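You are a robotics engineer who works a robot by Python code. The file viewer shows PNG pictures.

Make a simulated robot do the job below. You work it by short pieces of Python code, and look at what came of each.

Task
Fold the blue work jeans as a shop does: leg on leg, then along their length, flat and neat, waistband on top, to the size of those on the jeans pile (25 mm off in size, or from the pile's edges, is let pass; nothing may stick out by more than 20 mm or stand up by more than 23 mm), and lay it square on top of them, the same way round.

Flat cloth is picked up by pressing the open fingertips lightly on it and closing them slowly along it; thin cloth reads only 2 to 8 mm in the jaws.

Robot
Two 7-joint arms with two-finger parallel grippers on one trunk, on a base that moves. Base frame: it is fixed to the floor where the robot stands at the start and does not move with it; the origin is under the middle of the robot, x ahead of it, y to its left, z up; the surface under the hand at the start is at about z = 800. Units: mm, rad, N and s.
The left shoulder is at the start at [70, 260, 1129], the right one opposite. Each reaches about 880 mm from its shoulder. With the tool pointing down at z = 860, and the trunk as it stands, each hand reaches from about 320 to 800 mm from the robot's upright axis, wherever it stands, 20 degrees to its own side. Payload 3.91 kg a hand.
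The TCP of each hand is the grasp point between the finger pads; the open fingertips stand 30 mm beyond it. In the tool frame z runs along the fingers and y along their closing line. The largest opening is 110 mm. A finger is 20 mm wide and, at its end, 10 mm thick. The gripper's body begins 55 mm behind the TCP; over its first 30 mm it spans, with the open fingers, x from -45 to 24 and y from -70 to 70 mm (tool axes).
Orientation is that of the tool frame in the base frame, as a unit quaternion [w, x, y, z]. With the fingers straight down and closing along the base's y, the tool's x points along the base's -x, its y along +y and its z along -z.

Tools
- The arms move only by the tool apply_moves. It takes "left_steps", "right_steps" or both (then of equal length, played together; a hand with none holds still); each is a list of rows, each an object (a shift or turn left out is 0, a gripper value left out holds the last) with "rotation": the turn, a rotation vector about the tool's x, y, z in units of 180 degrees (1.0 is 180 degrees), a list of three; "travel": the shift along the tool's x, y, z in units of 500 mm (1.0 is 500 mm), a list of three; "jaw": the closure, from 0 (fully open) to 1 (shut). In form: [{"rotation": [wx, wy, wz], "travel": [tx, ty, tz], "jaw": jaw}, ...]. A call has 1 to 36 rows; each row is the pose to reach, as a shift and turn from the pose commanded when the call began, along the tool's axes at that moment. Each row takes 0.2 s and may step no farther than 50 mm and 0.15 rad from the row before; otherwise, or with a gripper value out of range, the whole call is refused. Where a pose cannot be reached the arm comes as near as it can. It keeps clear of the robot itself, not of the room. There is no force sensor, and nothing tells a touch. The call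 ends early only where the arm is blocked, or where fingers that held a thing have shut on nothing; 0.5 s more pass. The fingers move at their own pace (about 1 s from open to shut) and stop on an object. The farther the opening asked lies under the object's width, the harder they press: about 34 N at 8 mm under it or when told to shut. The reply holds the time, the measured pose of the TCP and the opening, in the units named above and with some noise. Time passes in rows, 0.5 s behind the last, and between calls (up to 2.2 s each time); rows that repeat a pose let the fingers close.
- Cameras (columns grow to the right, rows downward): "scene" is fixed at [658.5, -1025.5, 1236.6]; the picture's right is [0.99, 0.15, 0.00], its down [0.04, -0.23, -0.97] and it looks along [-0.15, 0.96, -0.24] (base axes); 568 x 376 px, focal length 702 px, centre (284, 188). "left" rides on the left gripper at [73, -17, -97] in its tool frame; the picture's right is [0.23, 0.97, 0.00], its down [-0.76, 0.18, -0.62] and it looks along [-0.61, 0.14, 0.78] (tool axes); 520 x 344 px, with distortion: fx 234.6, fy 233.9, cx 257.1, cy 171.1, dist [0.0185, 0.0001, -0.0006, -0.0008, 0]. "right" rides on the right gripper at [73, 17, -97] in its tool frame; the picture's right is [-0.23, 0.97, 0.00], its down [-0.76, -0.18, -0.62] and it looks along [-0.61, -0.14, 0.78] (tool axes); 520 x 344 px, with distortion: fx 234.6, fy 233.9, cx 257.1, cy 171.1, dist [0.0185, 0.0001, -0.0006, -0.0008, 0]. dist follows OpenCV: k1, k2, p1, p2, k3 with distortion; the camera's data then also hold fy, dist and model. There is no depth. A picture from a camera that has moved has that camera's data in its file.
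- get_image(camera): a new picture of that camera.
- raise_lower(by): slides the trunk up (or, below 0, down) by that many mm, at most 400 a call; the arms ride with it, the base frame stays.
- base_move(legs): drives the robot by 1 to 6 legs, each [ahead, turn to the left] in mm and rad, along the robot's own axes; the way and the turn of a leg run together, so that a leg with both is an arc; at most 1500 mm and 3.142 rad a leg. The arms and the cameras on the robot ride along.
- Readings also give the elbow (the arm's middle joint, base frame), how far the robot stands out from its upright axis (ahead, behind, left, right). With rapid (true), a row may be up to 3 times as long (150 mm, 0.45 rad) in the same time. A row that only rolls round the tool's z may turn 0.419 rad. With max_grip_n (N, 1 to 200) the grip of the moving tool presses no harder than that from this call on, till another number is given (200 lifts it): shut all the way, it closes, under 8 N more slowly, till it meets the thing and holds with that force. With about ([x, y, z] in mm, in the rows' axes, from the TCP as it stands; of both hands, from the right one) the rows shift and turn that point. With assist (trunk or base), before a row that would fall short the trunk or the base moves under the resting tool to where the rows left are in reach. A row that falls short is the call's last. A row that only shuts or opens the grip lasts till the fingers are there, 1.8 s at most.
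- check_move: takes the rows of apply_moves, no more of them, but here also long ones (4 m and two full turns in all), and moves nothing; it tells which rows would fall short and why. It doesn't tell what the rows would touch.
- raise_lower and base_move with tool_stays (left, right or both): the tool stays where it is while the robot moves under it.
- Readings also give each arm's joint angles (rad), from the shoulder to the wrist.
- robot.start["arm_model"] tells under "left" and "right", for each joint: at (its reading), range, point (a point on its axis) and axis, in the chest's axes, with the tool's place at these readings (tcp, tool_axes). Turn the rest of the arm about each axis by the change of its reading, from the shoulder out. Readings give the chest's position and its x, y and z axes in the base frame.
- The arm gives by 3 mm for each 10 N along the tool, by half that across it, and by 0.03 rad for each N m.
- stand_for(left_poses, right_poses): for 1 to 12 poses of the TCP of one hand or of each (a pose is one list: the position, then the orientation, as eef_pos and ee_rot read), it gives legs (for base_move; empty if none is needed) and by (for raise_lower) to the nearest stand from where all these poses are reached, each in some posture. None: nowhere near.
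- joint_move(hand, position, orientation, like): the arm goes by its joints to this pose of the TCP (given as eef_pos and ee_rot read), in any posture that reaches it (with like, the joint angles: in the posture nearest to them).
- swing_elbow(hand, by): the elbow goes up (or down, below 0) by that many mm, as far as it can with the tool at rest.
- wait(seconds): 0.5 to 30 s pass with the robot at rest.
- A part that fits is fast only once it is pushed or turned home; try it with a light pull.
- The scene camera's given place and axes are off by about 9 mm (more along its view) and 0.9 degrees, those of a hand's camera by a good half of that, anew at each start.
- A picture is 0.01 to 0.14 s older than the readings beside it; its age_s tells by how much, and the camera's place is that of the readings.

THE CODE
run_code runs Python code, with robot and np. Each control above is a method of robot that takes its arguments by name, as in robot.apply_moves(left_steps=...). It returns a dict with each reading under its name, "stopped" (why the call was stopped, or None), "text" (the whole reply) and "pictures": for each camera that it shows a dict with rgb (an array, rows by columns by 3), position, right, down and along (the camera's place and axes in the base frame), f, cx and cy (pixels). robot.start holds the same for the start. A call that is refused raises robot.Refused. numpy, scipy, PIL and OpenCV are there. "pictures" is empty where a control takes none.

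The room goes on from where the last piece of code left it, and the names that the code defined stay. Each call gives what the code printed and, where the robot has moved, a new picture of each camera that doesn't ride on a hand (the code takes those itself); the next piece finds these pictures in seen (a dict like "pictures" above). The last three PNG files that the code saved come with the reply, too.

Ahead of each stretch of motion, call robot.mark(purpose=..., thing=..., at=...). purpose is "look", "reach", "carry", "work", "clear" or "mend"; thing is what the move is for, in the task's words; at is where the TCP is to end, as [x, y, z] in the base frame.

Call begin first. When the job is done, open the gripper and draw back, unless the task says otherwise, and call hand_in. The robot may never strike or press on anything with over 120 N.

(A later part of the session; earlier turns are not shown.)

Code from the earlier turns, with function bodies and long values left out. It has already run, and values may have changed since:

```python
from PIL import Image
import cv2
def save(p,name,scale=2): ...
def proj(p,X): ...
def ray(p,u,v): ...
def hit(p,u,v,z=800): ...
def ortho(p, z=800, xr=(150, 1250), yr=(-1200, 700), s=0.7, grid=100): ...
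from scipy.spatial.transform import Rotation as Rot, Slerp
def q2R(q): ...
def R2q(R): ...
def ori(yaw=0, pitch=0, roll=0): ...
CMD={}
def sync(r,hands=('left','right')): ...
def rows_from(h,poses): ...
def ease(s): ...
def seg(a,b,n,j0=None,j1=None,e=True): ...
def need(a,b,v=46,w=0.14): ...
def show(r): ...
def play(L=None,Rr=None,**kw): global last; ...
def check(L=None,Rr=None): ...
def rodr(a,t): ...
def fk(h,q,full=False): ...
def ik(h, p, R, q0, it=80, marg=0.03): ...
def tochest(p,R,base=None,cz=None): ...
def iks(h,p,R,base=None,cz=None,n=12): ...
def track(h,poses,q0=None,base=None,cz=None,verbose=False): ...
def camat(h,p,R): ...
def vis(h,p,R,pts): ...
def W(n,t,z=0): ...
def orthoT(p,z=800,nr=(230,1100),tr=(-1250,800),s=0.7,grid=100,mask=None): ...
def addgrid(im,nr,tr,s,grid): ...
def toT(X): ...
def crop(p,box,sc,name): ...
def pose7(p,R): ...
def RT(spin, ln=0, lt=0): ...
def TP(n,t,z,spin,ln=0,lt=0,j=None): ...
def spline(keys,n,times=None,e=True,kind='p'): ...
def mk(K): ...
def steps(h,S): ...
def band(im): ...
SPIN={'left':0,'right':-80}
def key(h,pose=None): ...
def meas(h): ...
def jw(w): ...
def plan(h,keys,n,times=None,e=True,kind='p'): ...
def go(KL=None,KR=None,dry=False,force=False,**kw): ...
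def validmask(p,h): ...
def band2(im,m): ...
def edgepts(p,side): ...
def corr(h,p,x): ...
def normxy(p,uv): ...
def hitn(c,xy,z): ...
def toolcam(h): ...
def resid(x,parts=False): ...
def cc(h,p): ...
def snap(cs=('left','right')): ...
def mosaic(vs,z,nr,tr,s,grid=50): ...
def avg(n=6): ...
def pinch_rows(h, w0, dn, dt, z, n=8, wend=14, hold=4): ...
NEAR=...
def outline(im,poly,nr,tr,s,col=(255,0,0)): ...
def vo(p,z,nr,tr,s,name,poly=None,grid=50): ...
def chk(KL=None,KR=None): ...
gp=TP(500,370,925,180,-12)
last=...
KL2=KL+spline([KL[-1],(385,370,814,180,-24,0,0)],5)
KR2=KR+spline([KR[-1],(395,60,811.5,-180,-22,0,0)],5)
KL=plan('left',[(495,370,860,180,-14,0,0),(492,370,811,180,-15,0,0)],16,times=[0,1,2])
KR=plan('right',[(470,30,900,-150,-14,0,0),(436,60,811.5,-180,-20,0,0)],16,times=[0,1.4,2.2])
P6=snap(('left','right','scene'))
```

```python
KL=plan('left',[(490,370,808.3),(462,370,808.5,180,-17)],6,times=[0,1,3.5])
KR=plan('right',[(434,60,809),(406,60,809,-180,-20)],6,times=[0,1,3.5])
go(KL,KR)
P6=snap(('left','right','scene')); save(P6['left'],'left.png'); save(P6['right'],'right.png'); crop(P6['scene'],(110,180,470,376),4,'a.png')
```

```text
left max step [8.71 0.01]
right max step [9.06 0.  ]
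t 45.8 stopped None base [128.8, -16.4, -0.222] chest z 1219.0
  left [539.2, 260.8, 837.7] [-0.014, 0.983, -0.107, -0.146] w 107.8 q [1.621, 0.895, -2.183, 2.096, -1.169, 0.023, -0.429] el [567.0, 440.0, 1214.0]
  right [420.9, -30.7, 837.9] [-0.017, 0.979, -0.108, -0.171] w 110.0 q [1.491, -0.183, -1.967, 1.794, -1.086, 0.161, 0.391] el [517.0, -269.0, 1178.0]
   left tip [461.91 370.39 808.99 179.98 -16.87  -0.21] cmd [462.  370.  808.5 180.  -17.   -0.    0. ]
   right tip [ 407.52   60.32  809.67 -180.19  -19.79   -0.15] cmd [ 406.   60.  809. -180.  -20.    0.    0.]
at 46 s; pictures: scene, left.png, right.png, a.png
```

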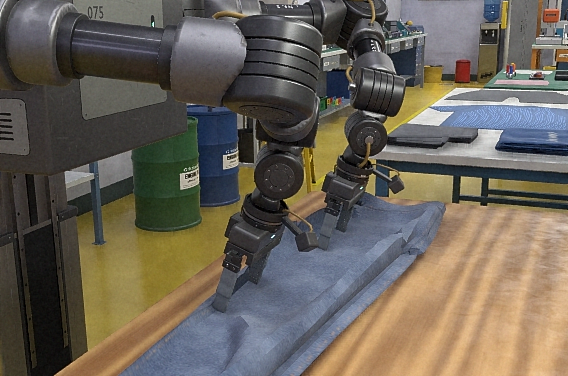

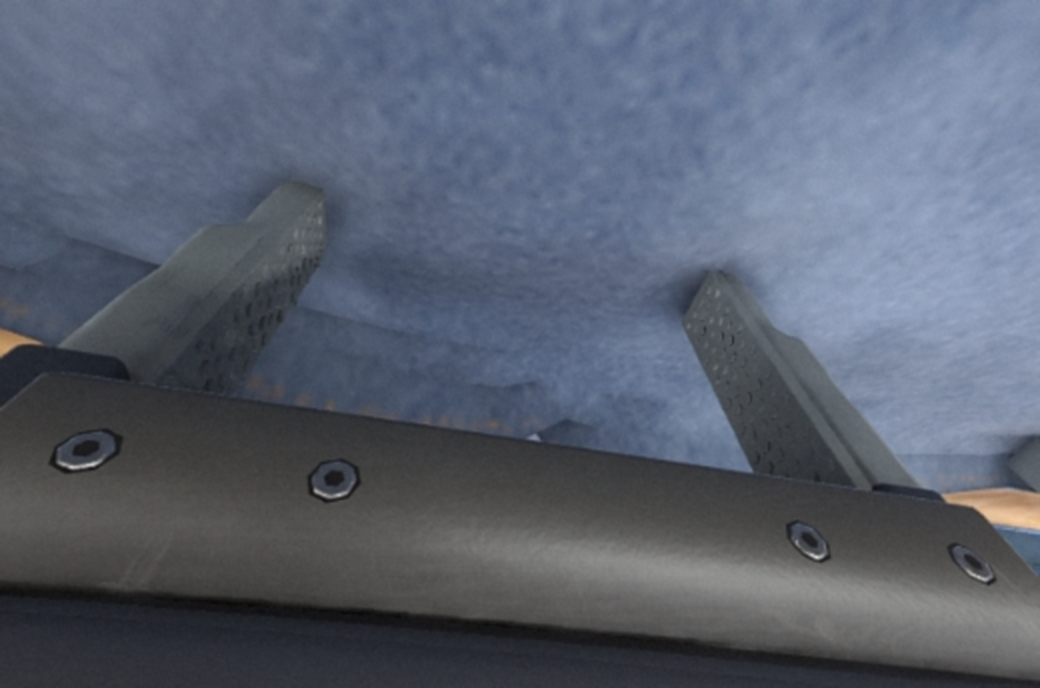

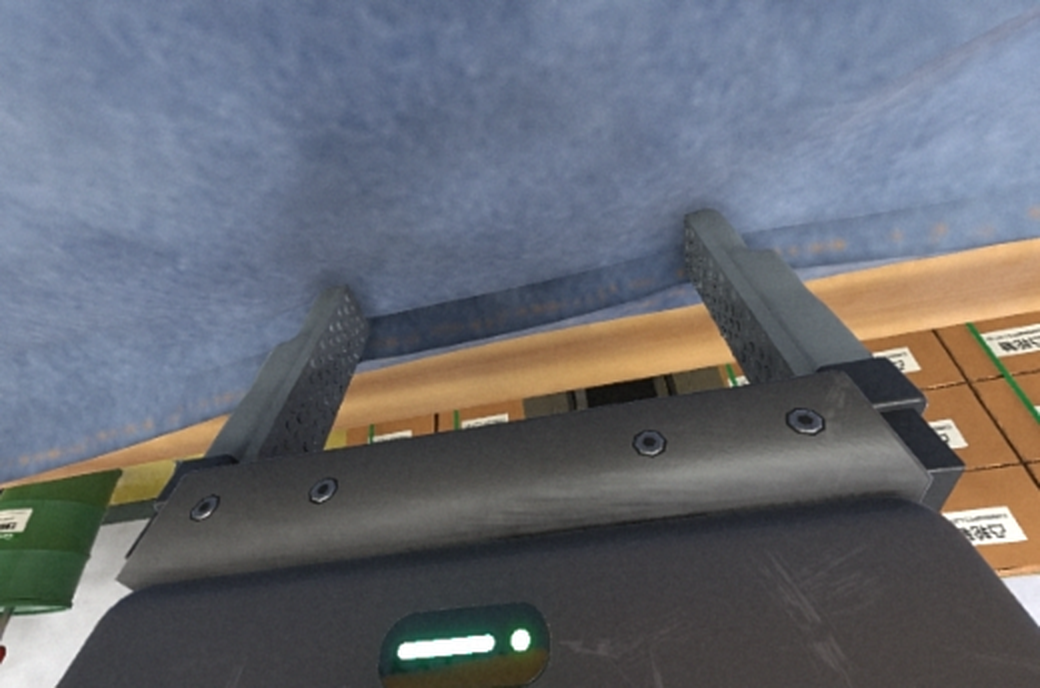

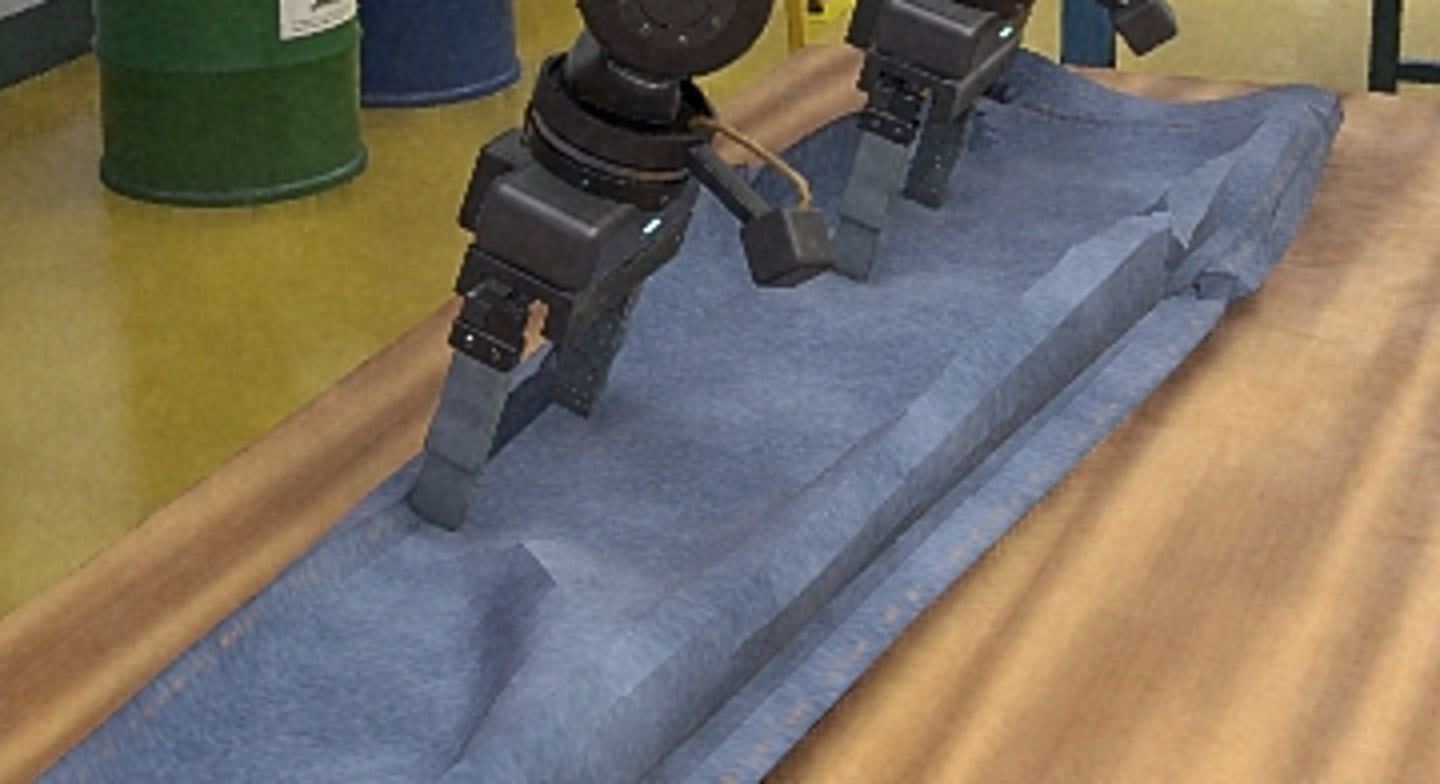

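```python
def scene_avg(n=6):
    ps=[robot.get_image(camera='scene')['pictures']['scene'] for i in range(n)]
    p=cc('scene',ps[0]); p['rgb']=np.mean([np.asarray(q['rgb']).astype(float) for q in ps],0).astype(np.uint8); return p
def enh(p,lo=30,hi=190):
    q=dict(p); q['rgb']=np.clip((np.asarray(p['rgb']).astype(float)-lo)*255/(hi-lo),0,255).astype(np.uint8); return q
S=scene_avg()
crop(enh(S),(240,190,460,376),6,'a.png')
vo(enh(S),806,(280,780),(-250,780),1.3,'b.png',NEAR)
```

```text
at 46 s; pictures: a.png, b.png
```

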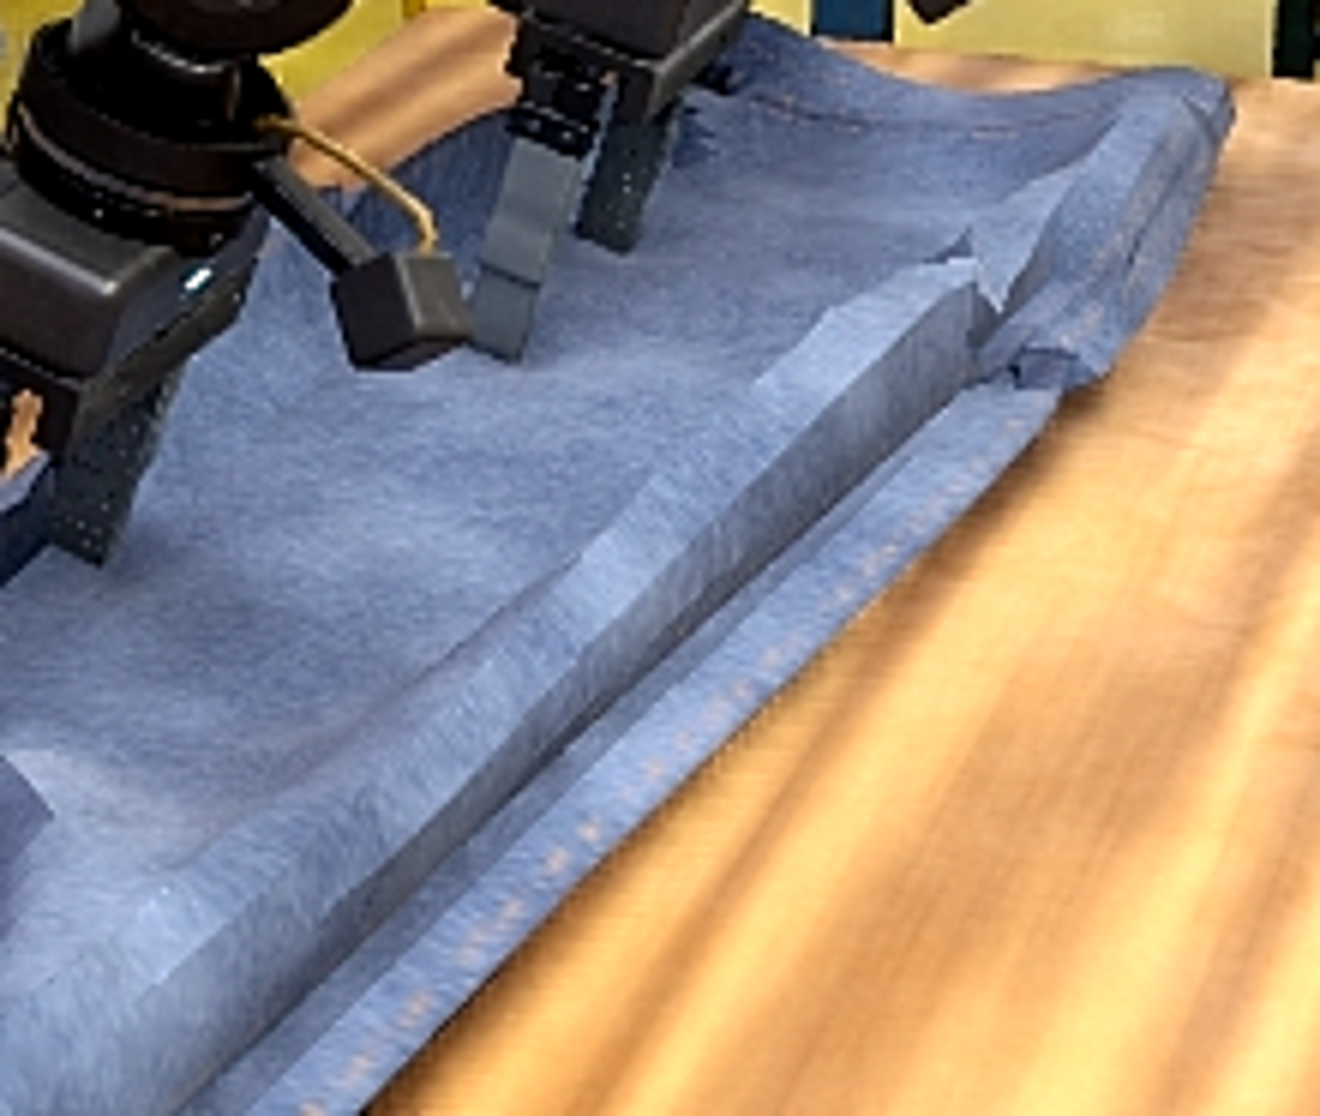

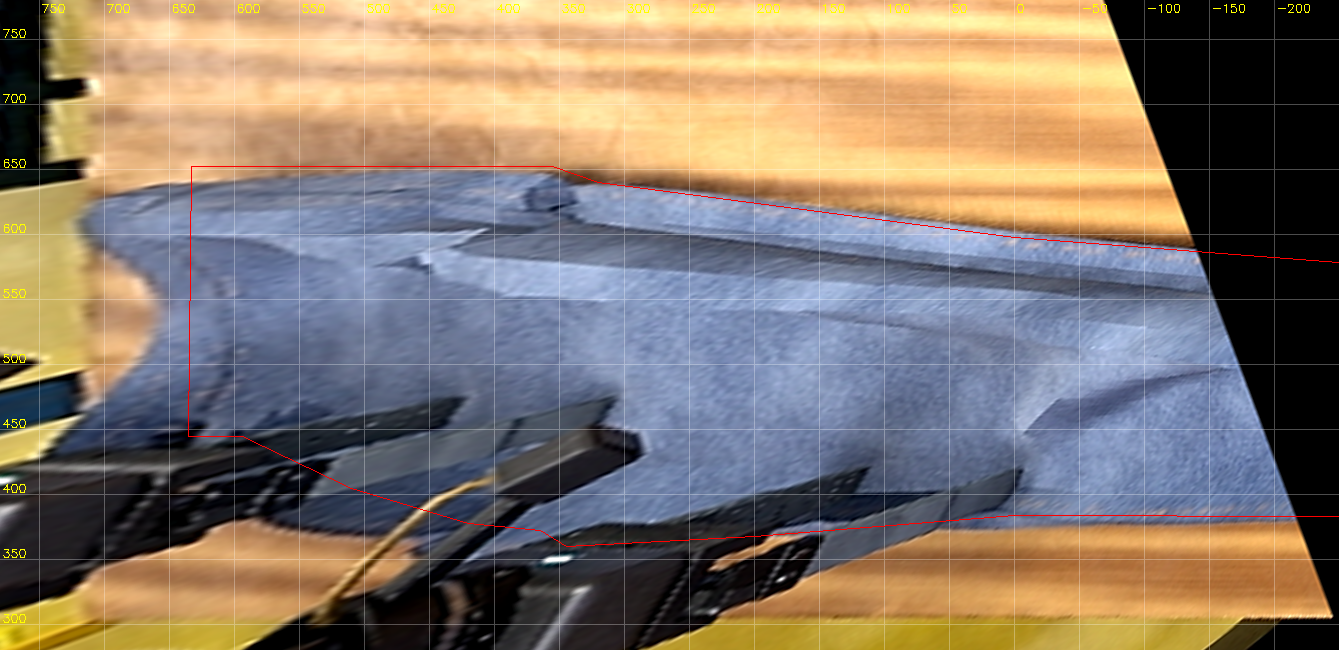

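```python
KL=plan('left',[(455,372,814,180,-18),(395,378,815,180,-24),(400,365,870,180,-20),(500,290,925,180,-8),(595,235,895,180,0)],16,times=[0,0.6,2.4,3.6,5.2,7])
KR=plan('right',[(408,58,830,-180,-19),(470,10,905,-180,-10),(565,-60,895,-180,0)],16,times=[0,1,3,5])
if go(KL,KR):
    P7=snap(); save(P7['left'],'left.png'); save(P7['right'],'right.png'); S=scene_avg(); crop(enh(S),(110,180,470,376),4,'a.png')
```

```text
left max step [54.56  0.08]
right max step [26.    0.04]
Traceback (most recent call last):
  File "code37", line 4, in <module>
    if go(KL,KR):
       ~~^^^^^^^
  File "code16", line 25, in go
    play(SL,SR,**kw)
    ~~~~^^^^^^^^^^^^
  File "code3", line 41, in play
    r=robot.apply_moves(**a,**kw); last=r
Refused: row 10 steps farther than a row can; nothing moved
at 46 s; pictures: scene
```

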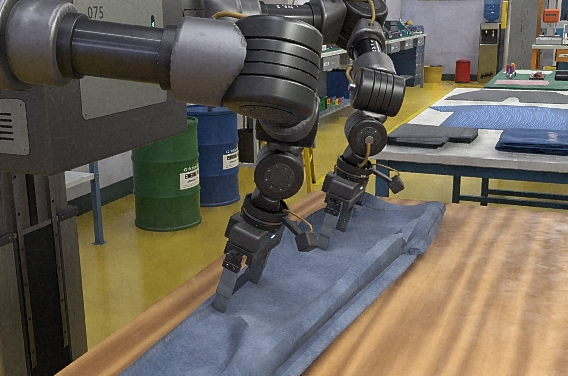

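```python
KL=plan('left',[(455,372,814,180,-18),(395,378,815,180,-24),(400,365,870,180,-20),(500,290,925,180,-8),(595,235,895,180,0)],20,times=[0,0.6,2.4,3.6,5.4,7.2])
KR=plan('right',[(408,58,830,-180,-19),(470,10,905,-180,-10),(565,-60,895,-180,0)],20,times=[0,1,3,5])
if go(KL,KR):
    P7=snap(); save(P7['left'],'left.png'); save(P7['right'],'right.png'); S=scene_avg(); crop(enh(S),(110,180,470,376),4,'a.png')
```

```text
left max step [39.77  0.06]
right max step [21.27  0.03]
t 50.4 stopped None base [128.8, -16.4, -0.222] chest z 1217.7
  left [630.9, 102.1, 924.8] [0.0, 0.994, -0.109, 0.0] w 107.8 q [1.78, 0.552, -2.005, 2.03, -1.203, 0.021, -0.122] el [617.0, 321.0, 1275.0]
  right [538.9, -179.5, 925.6] [0.0, 0.994, -0.109, -0.002] w 110.0 q [1.768, 0.152, -1.95, 1.96, -1.175, 0.056, 0.208] el [498.0, -394.0, 1281.0]
   left tip [594.26 235.19 894.8  179.88  -0.     0.  ] cmd [595. 235. 895. 180.   0.  -0.   0.]
   right tip [ 564.75  -59.6   895.6  -180.12   -0.23   -0.02] cmd [ 565.  -60.  895. -180.    0.    0.    0.]
at 50 s; pictures: scene, left.png, right.png, a.png
```

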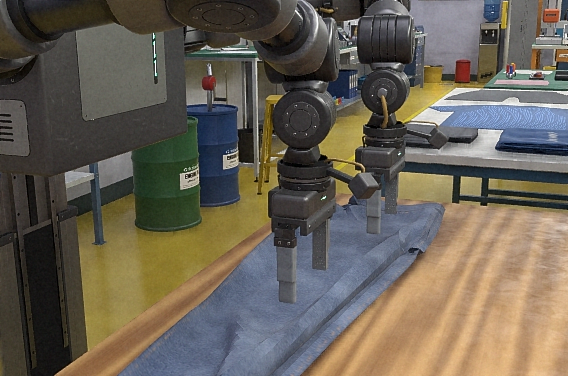

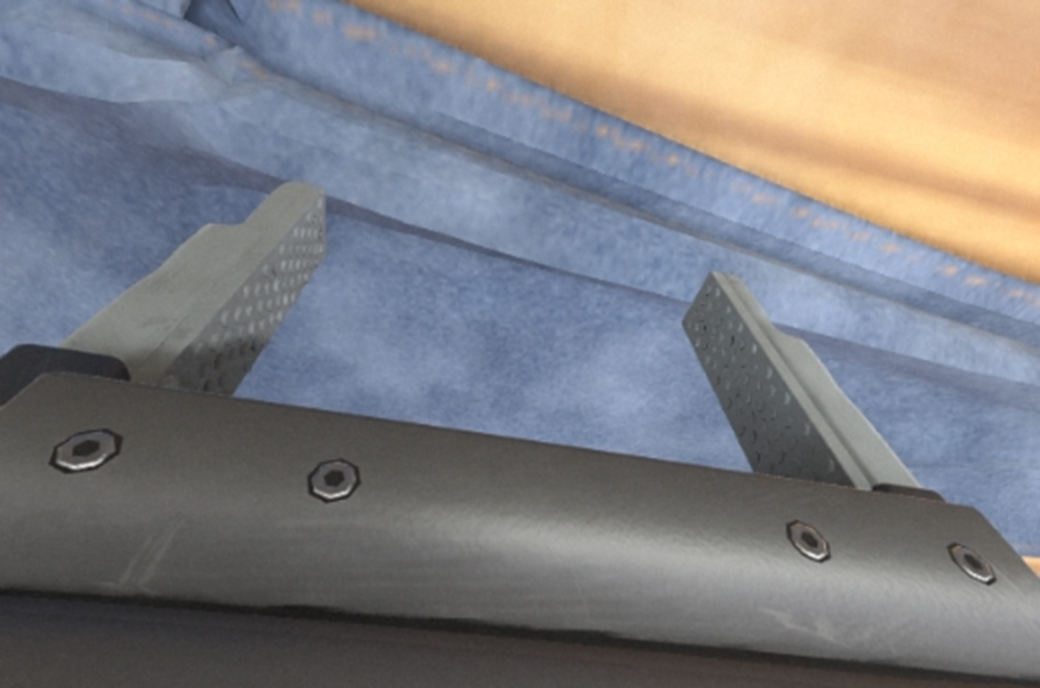

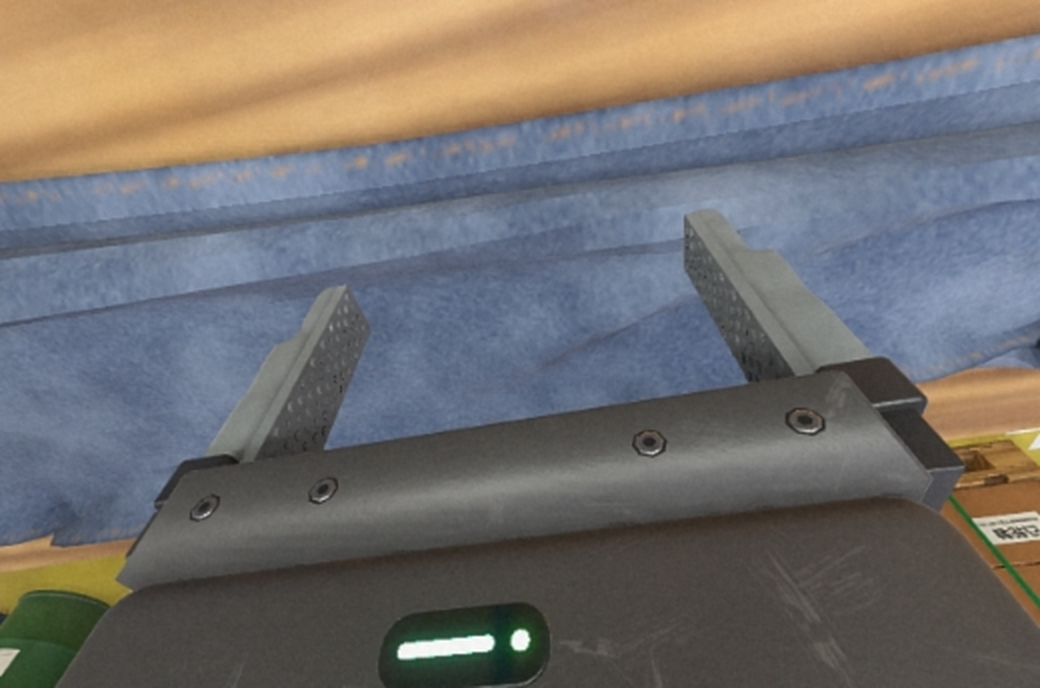

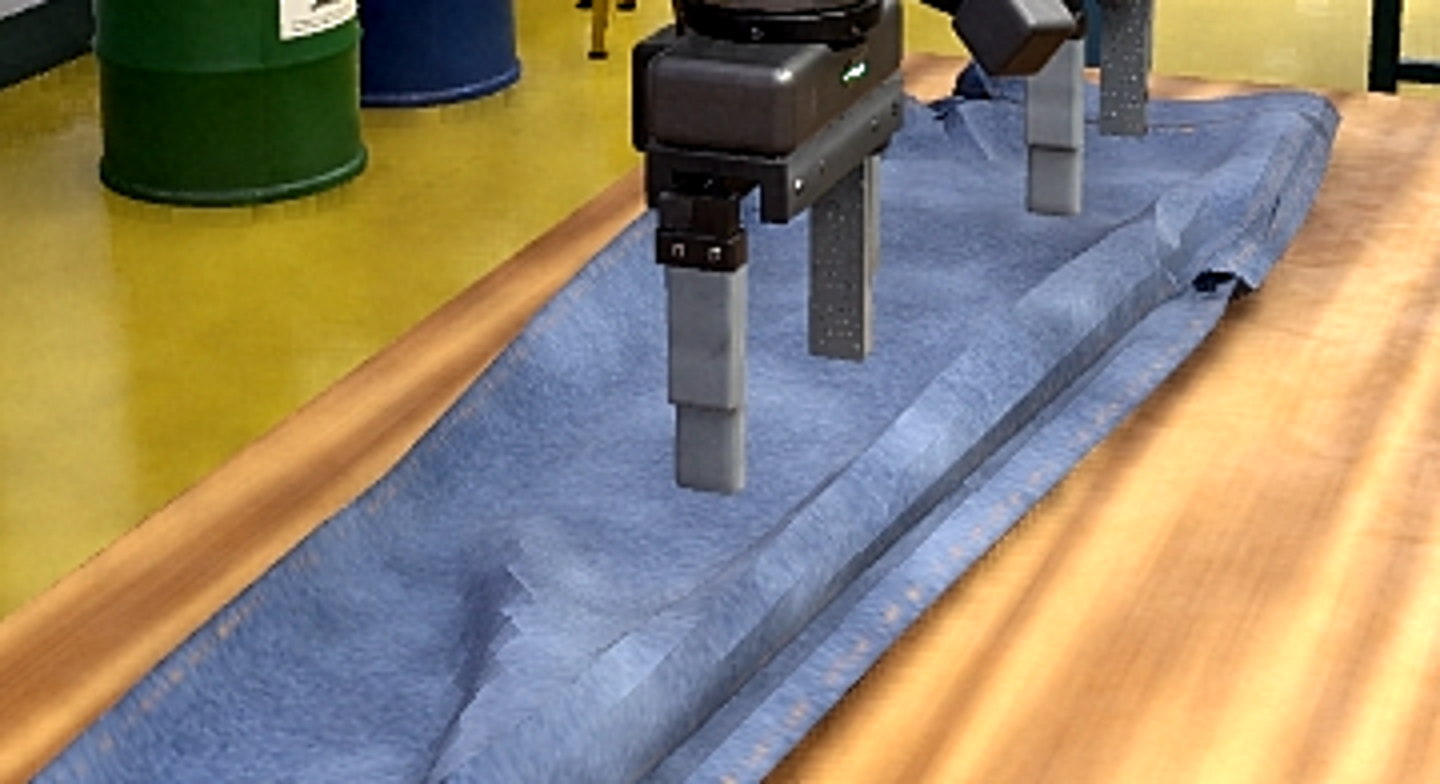

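```python
def bluemask(p):
    im=cv2.GaussianBlur(np.asarray(p['rgb']).astype(np.float32),(0,0),1.0)
    return cv2.erode(((im[...,2]-im[...,0]>20)).astype(np.uint8),np.ones((3,3),np.uint8))
def sweep(views,nr,tr,zs,s=1.0,win=(5,9),f=(1.2,6)):
    sc=[]
    for z in zs:
        G=[]
        for p in views:
            im,m=orthoT(p,z,nr,tr,s,0,p.setdefault('bm',bluemask(p))); g=im.astype(np.float32).mean(2); m=m.astype(np.float32)
            nb=lambda sg:cv2.GaussianBlur(g*m,(0,0),sg*s)/np.maximum(cv2.GaussianBlur(m,(0,0),sg*s),1e-3)
            G.append(((nb(f[0])-nb(f[1]))*m,m))
        num=0;den=0
        bl=lambda a:cv2.GaussianBlur(a,(0,0),sigmaX=win[1]*s,sigmaY=win[0]*s)
        for i in range(len(G)):
            for j in range(i+1,len(G)):
                m=G[i][1]*G[j][1]; a,b=G[i][0]*m,G[j][0]*m; w=(bl(m)>0.6)
                num=num+w*bl(a*b)/np.sqrt(bl(a*a)*bl(b*b)+1e-3); den=den+w
        sc.append(np.where(den>0,num/np.maximum(den,1),-1))
    sc=np.array(sc); return np.array(zs)[sc.argmax(0)],sc.max(0),sc
def showz(Z,Cf,nr,tr,s,name,z0=800,z1=850,th=0.45,up=2):
    im=cv2.applyColorMap(np.clip((Z-z0)/(z1-z0)*255,0,255).astype(np.uint8),cv2.COLORMAP_TURBO)[...,::-1].copy(); im[Cf<th]=0
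    im=cv2.resize(im,None,fx=up,fy=up,interpolation=cv2.INTER_NEAREST); im=addgrid(im,nr,tr,s*up,50)
    bar=cv2.applyColorMap(np.tile(np.linspace(0,255,im.shape[1]).astype(np.uint8),(22,1)),cv2.COLORMAP_TURBO)[...,::-1].copy()
    for z in range(z0,z1,10): cv2.putText(bar,str(z),(int((z-z0)/(z1-z0)*im.shape[1]),16),0,0.5,(255,255,255),1)
    Image.fromarray(np.vstack([im,bar])).save(name)
nr,tr=(340,680),(-80,280); zs=np.arange(800,850,1.0)
Z,Cf,sc=sweep([P7['left'],P7['right']],nr,tr,zs,win=(3,14))
showz(Z,Cf,nr,tr,1,'a.png',up=3)
prof=np.clip(sc[:,:,150:230].mean(2),0,1)[::-1]
Image.fromarray((cv2.resize(prof,None,fx=4,fy=4,interpolation=cv2.INTER_NEAREST)*255).astype(np.uint8)).save('b.png')
a=vo(P7['left'],807,(340,700),(50,450),1.7,None,NEAR); b=vo(P7['right'],807,(340,700),(-430,50),1.7,None,NEAR)
Image.fromarray(np.hstack([a,b])).save('c.png')
print([(680-i,int(zs[sc[:,i,150:230].mean(1).argmax()])) for i in range(50,260,6)])
```

```text
[(630, 800), (624, 800), (618, 800), (612, 849), (606, 849), (600, 849), (594, 844), (588, 849), (582, 834), (576, 845), (570, 831), (564, 830), (558, 811), (552, 806), (546, 800), (540, 800), (534, 800), (528, 800), (522, 807), (516, 840), (510, 815), (504, 804), (498, 837), (492, 836), (486, 825), (480, 800), (474, 800), (468, 800), (462, 800), (456, 800), (450, 810), (444, 810), (438, 808), (432, 800), (426, 800)]
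at 50 s; pictures: a.png, b.png, c.png
```

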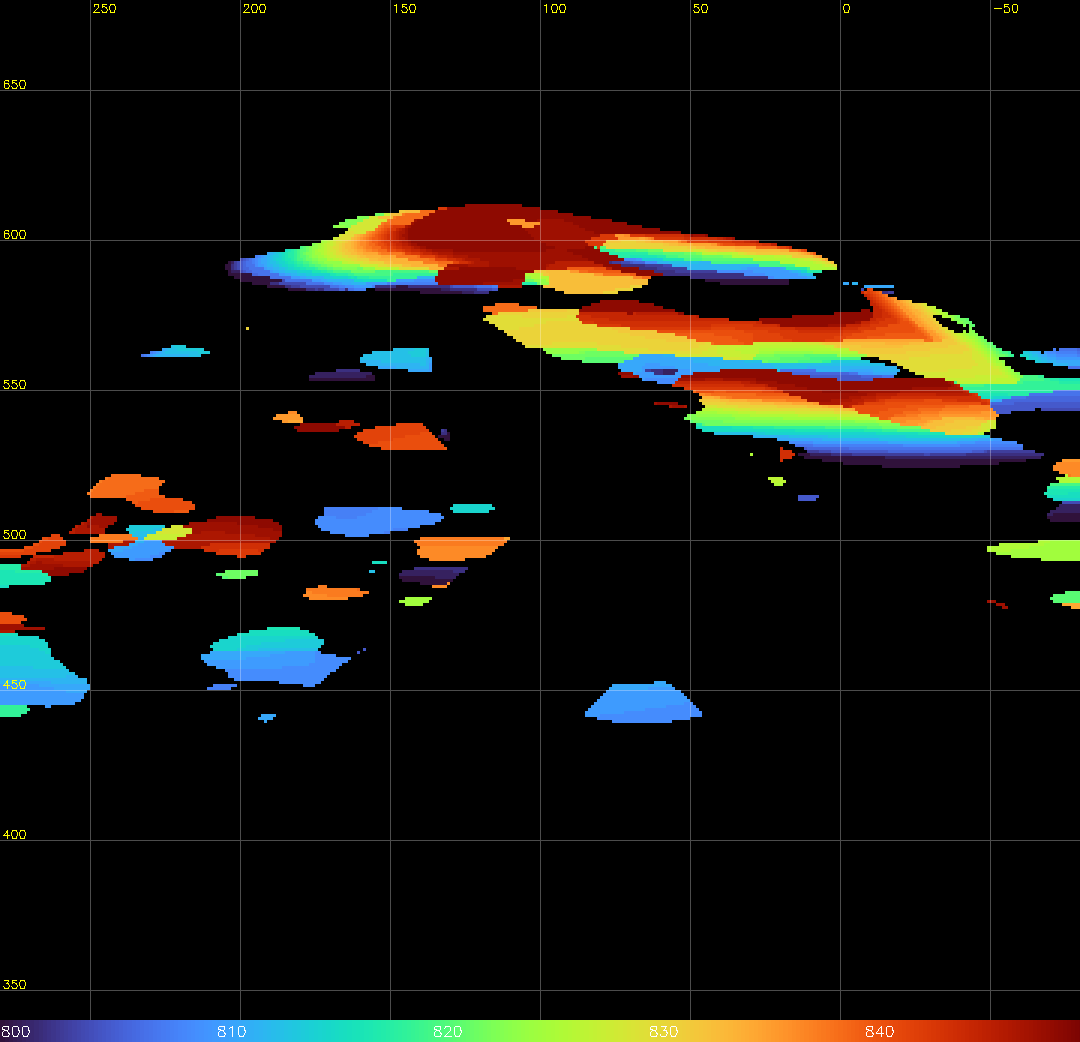

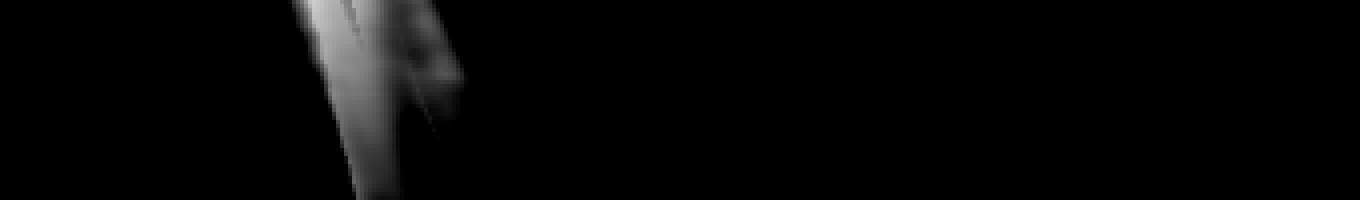

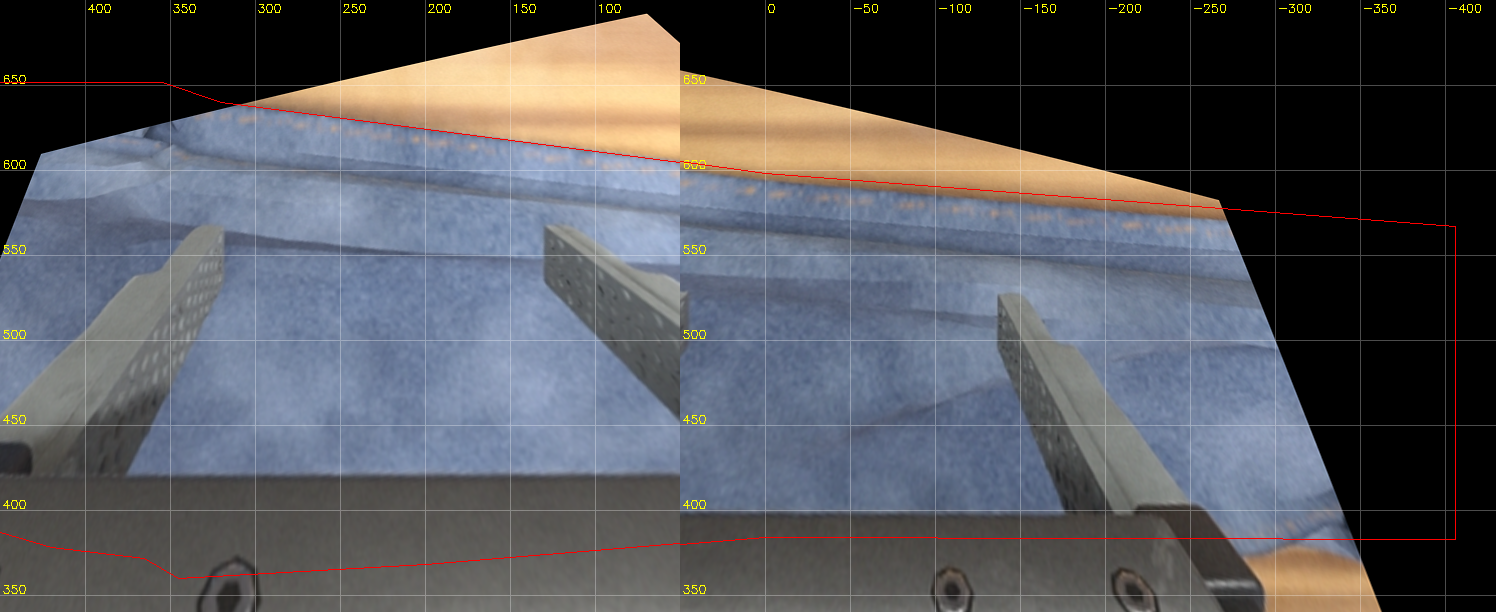

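```python
robot.mark(purpose='mend',thing='blue work jeans: free the tucked inner edge of the top leg',at=TP(579,205,816,90)[0].tolist())
KL=plan('left',[(584,212,875,105,0,0,jw(52)),(579,205,816,82,0,0,jw(52))],17,times=[0,2.2,3.4])
KR=plan('right',[(542,-118,875,-117,0,0,jw(52)),(535,-130,815,-96,0,0,jw(52))],17,times=[0,2.2,3.4])
if go(KL,KR):
    P8=snap(); save(P8['left'],'left.png'); save(P8['right'],'right.png'); S=scene_avg(); crop(enh(S),(110,180,470,376),4,'a.png')
```

```text
left max step [11.34  0.15]
right max step [11.67  0.12]
t 54.2 stopped None base [128.8, -16.4, -0.222] chest z 1218.3
  left [610.1, 75.5, 845.8] [0.0, -0.572, 0.82, 0.002] w 53.8 q [1.66, 0.422, -2.145, 1.965, -1.042, -0.119, -1.785] el [631.0, 274.0, 1233.0]
  right [494.2, -241.6, 845.3] [0.002, 0.812, 0.584, -0.001] w 54.0 q [1.665, 0.267, -2.162, 2.075, -1.026, -0.182, -1.311] el [486.0, -439.0, 1236.0]
   left tip [579.57 204.83 815.8   82.2   -0.17   0.16] cmd [579.   205.   816.    82.    -0.     0.     0.53]
   right tip [ 534.6  -129.97  815.3   -96.15    0.09   -0.24] cmd [ 535.   -130.    815.    -96.     -0.      0.      0.53]
at 54 s; pictures: scene, left.png, right.png, a.png
```

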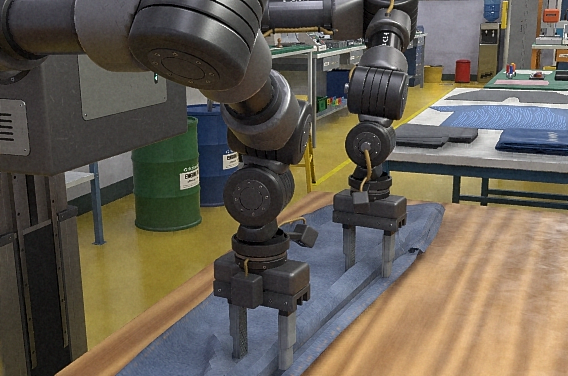

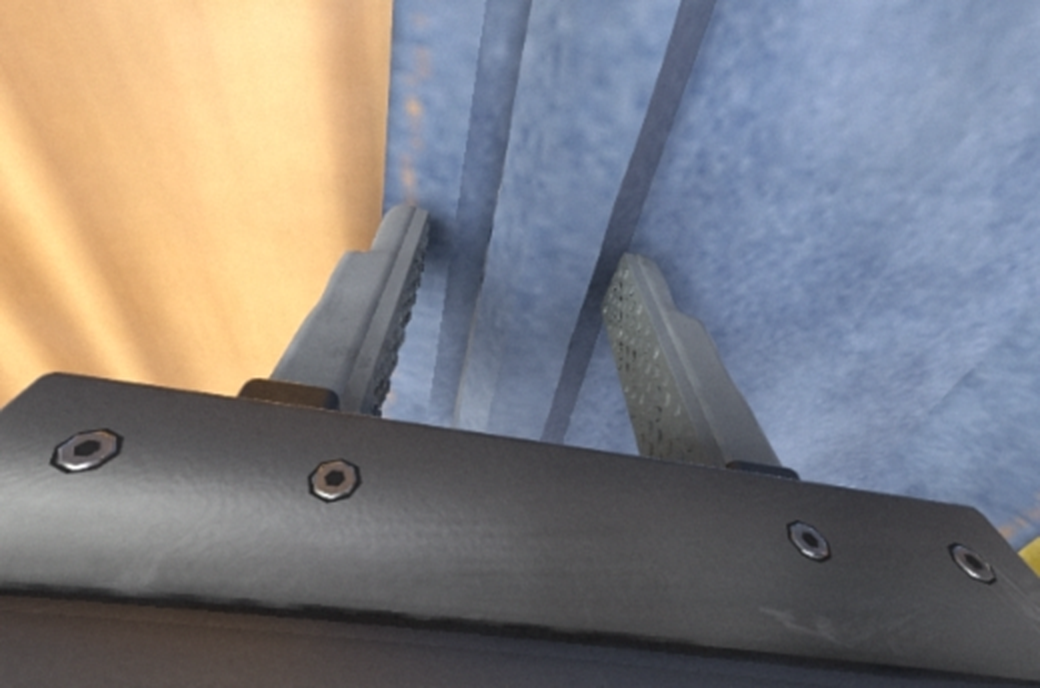

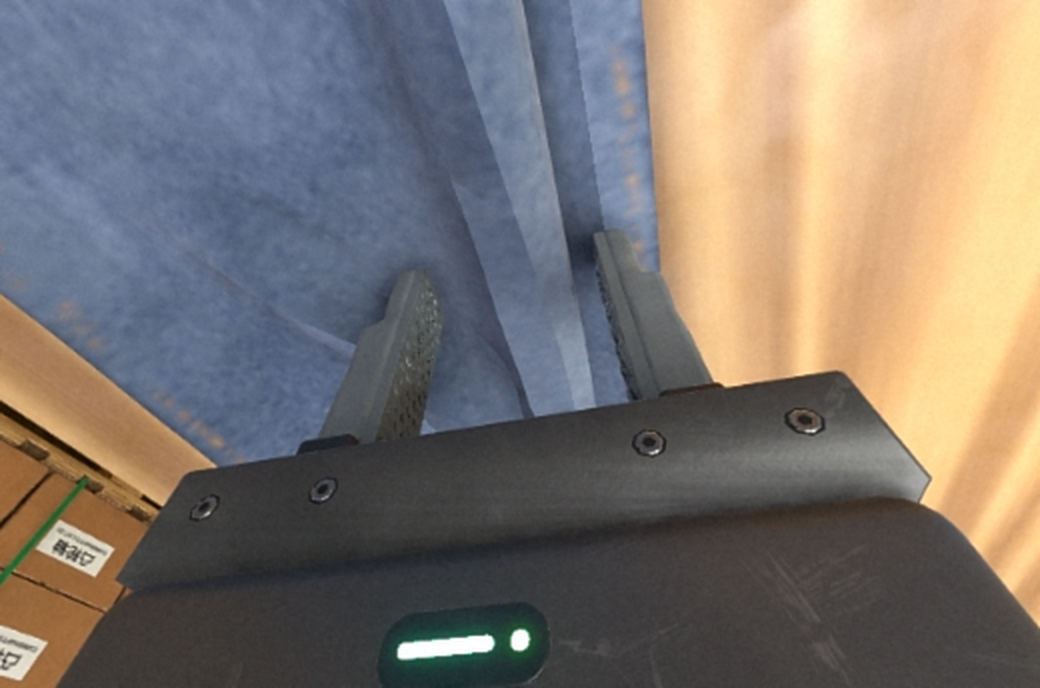

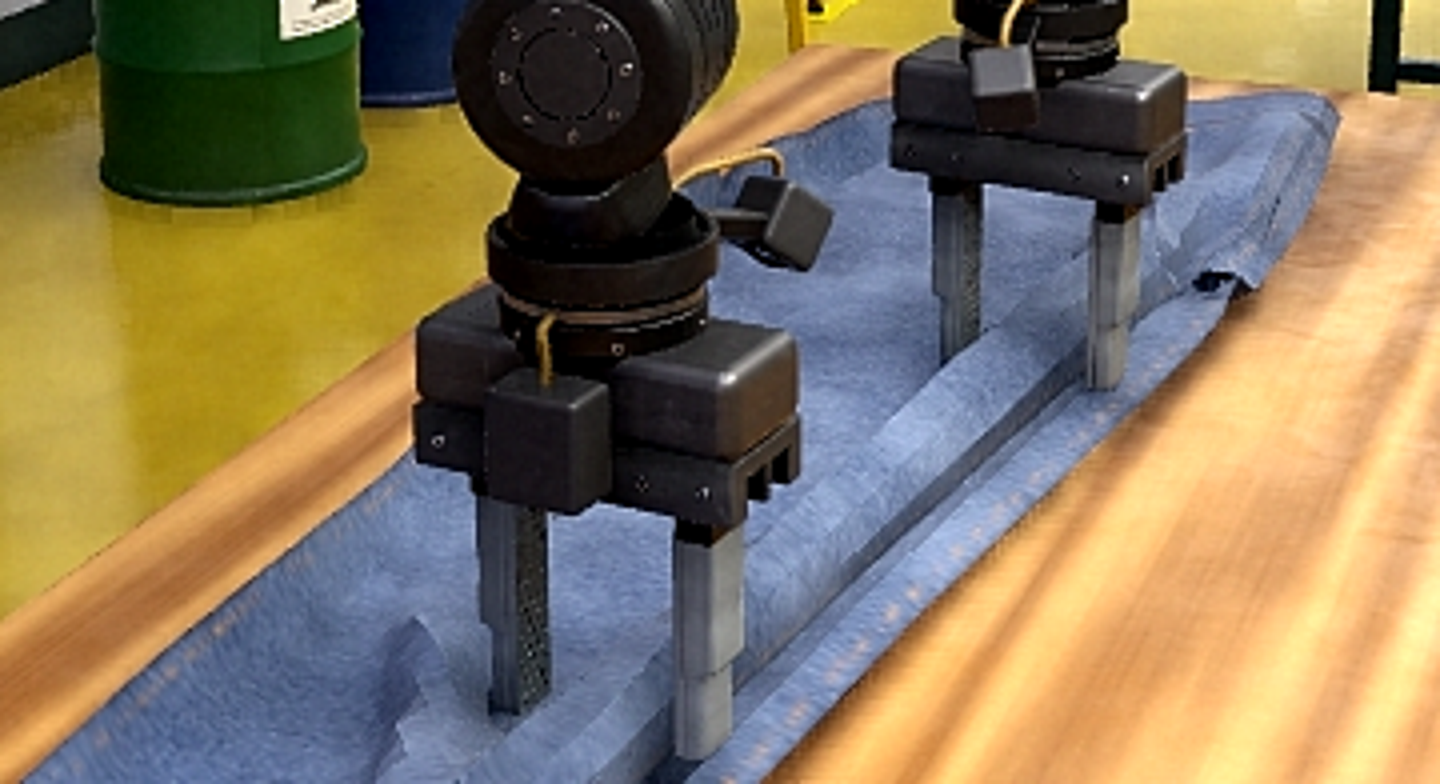

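```python
def seq(h,rows):
    k=np.array(key(h)); out=[]
    for r in rows:
        k=k.copy()
        for i,v in enumerate(r):
            if v is not None: k[i]=v
        out.append(k)
    return out
N=None
KL=seq('left',[(578,N,815,N,N,N,jw(44)),(577,N,813,N,N,N,jw(36)),(576,N,811,N,N,N,jw(28)),(575,N,810.5,N,N,N,jw(20)),(574,N,810.5,N,N,N,1),(),(),()])
KR=seq('right',[(534,N,814,N,N,N,jw(44)),(533,N,812,N,N,N,jw(36)),(532,N,811,N,N,N,jw(28)),(531,N,810.5,N,N,N,jw(20)),(530,N,810.5,N,N,N,1),(),(),()])
KL+=spline([KL[-1],np.r_[572,205,855,82,8,0,1]],5); KR+=spline([KR[-1],np.r_[528,-130,855,-96,8,0,1]],5)
if go(KL,KR,max_grip_n=12):
    P8=snap(); save(P8['left'],'left.png'); save(P8['right'],'right.png'); S=scene_avg(); crop(enh(S),(110,180,470,376),4,'a.png')
```

```text
left max step [11.5   0.04]
right max step [11.5   0.04]
t 57.6 stopped None base [128.8, -16.4, -0.222] chest z 1218.3
  left [598.3, 78.7, 884.5] [0.046, -0.569, 0.819, -0.052] w 0.0 q [1.738, 0.445, -2.124, 2.169, -1.094, -0.272, -1.625] el [627.0, 282.0, 1261.0]
  right [483.4, -239.3, 885.3] [0.053, 0.81, 0.582, 0.047] w 1.3 q [1.751, 0.239, -2.138, 2.264, -1.101, -0.314, -1.103] el [487.0, -428.0, 1269.0]
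   left tip [571.6  205.24 854.79  81.98   7.96  -0.18] cmd [572. 205. 855.  82.   8.   0.   1.]
   right tip [ 527.75 -129.94  855.6   -96.2     8.12   -0.05] cmd [ 528. -130.  855.  -96.    8.    0.    1.]
at 58 s; pictures: scene, left.png, right.png, a.png
```

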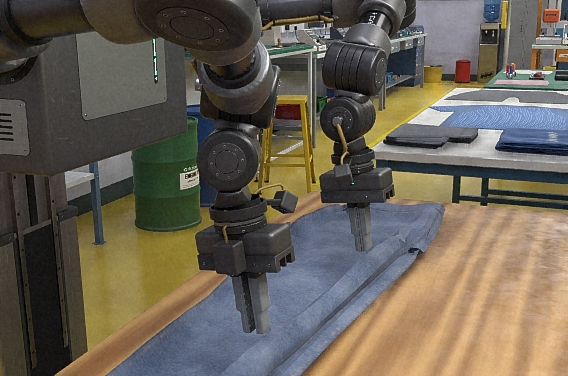

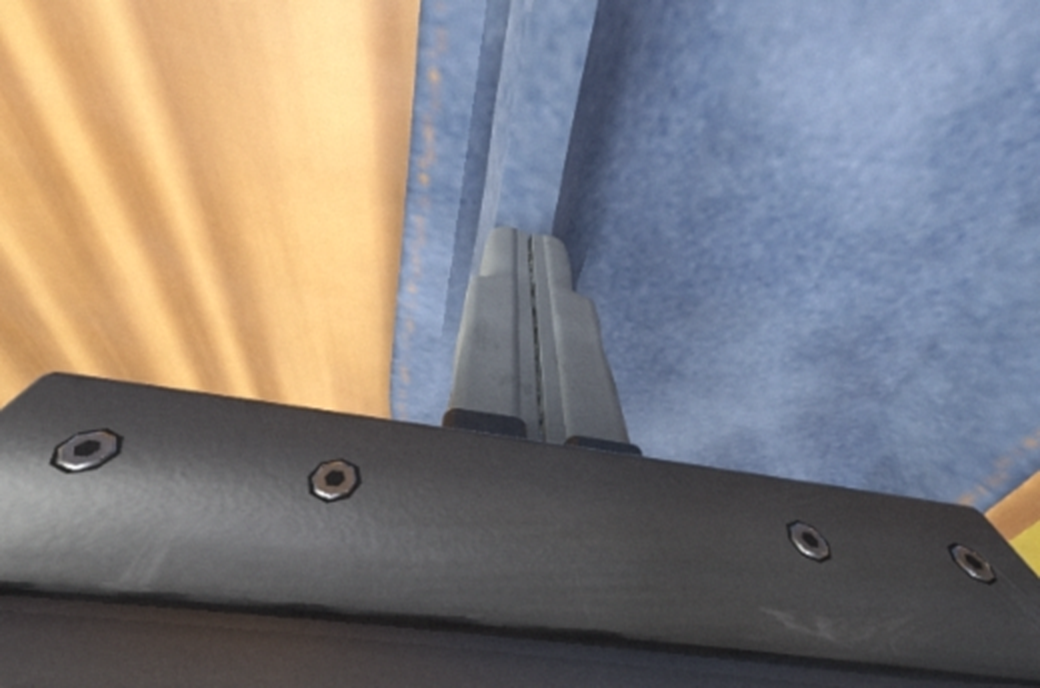

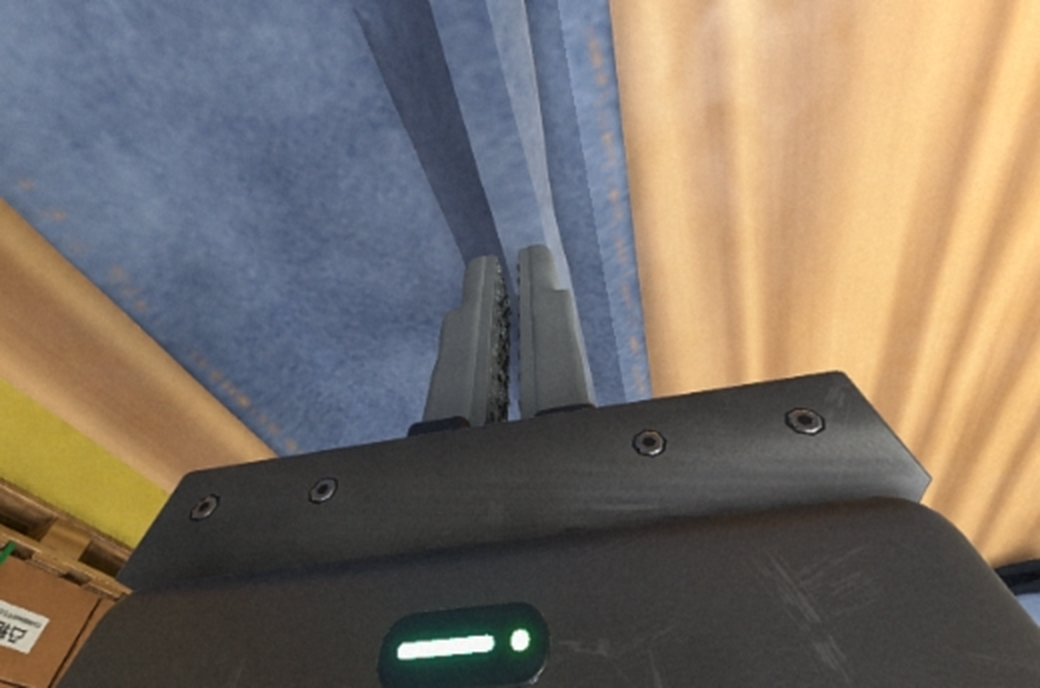

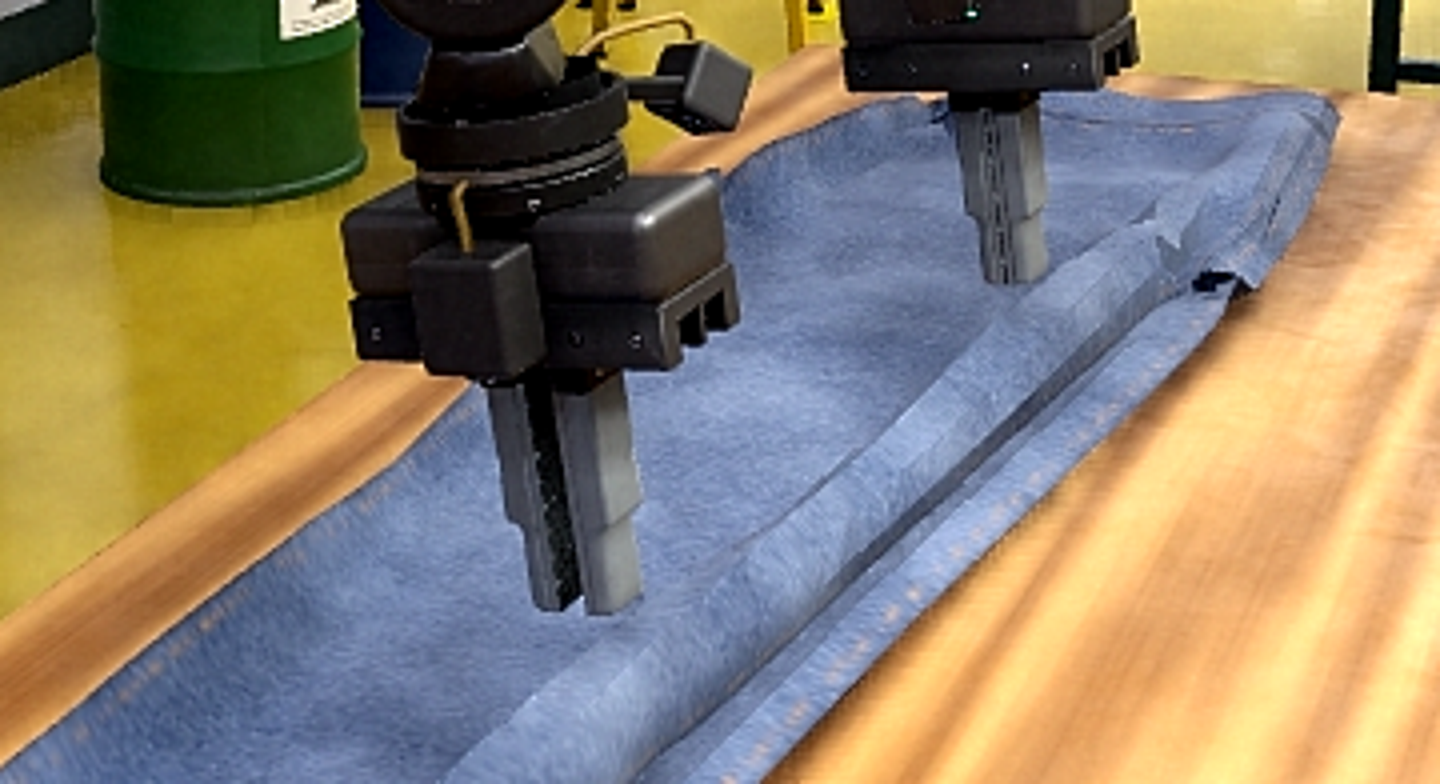

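```python
P8=snap()
a=vo(P8['left'],822,(470,660),(100,330),3,None,NEAR,25); b=vo(P8['right'],822,(450,640),(-260,-30),3,None,NEAR,25)
Image.fromarray(np.hstack([a,b])).save('c.png')
vo(enh(S),822,(340,680),(-250,700),1.4,'b.png',NEAR)
print(toT(P8['left']['position']),toT(P8['right']['position']))
```

```text
[564.95 139.69 975.76] [533.64 -54.86 992.43]
at 58 s; pictures: c.png, b.png
```

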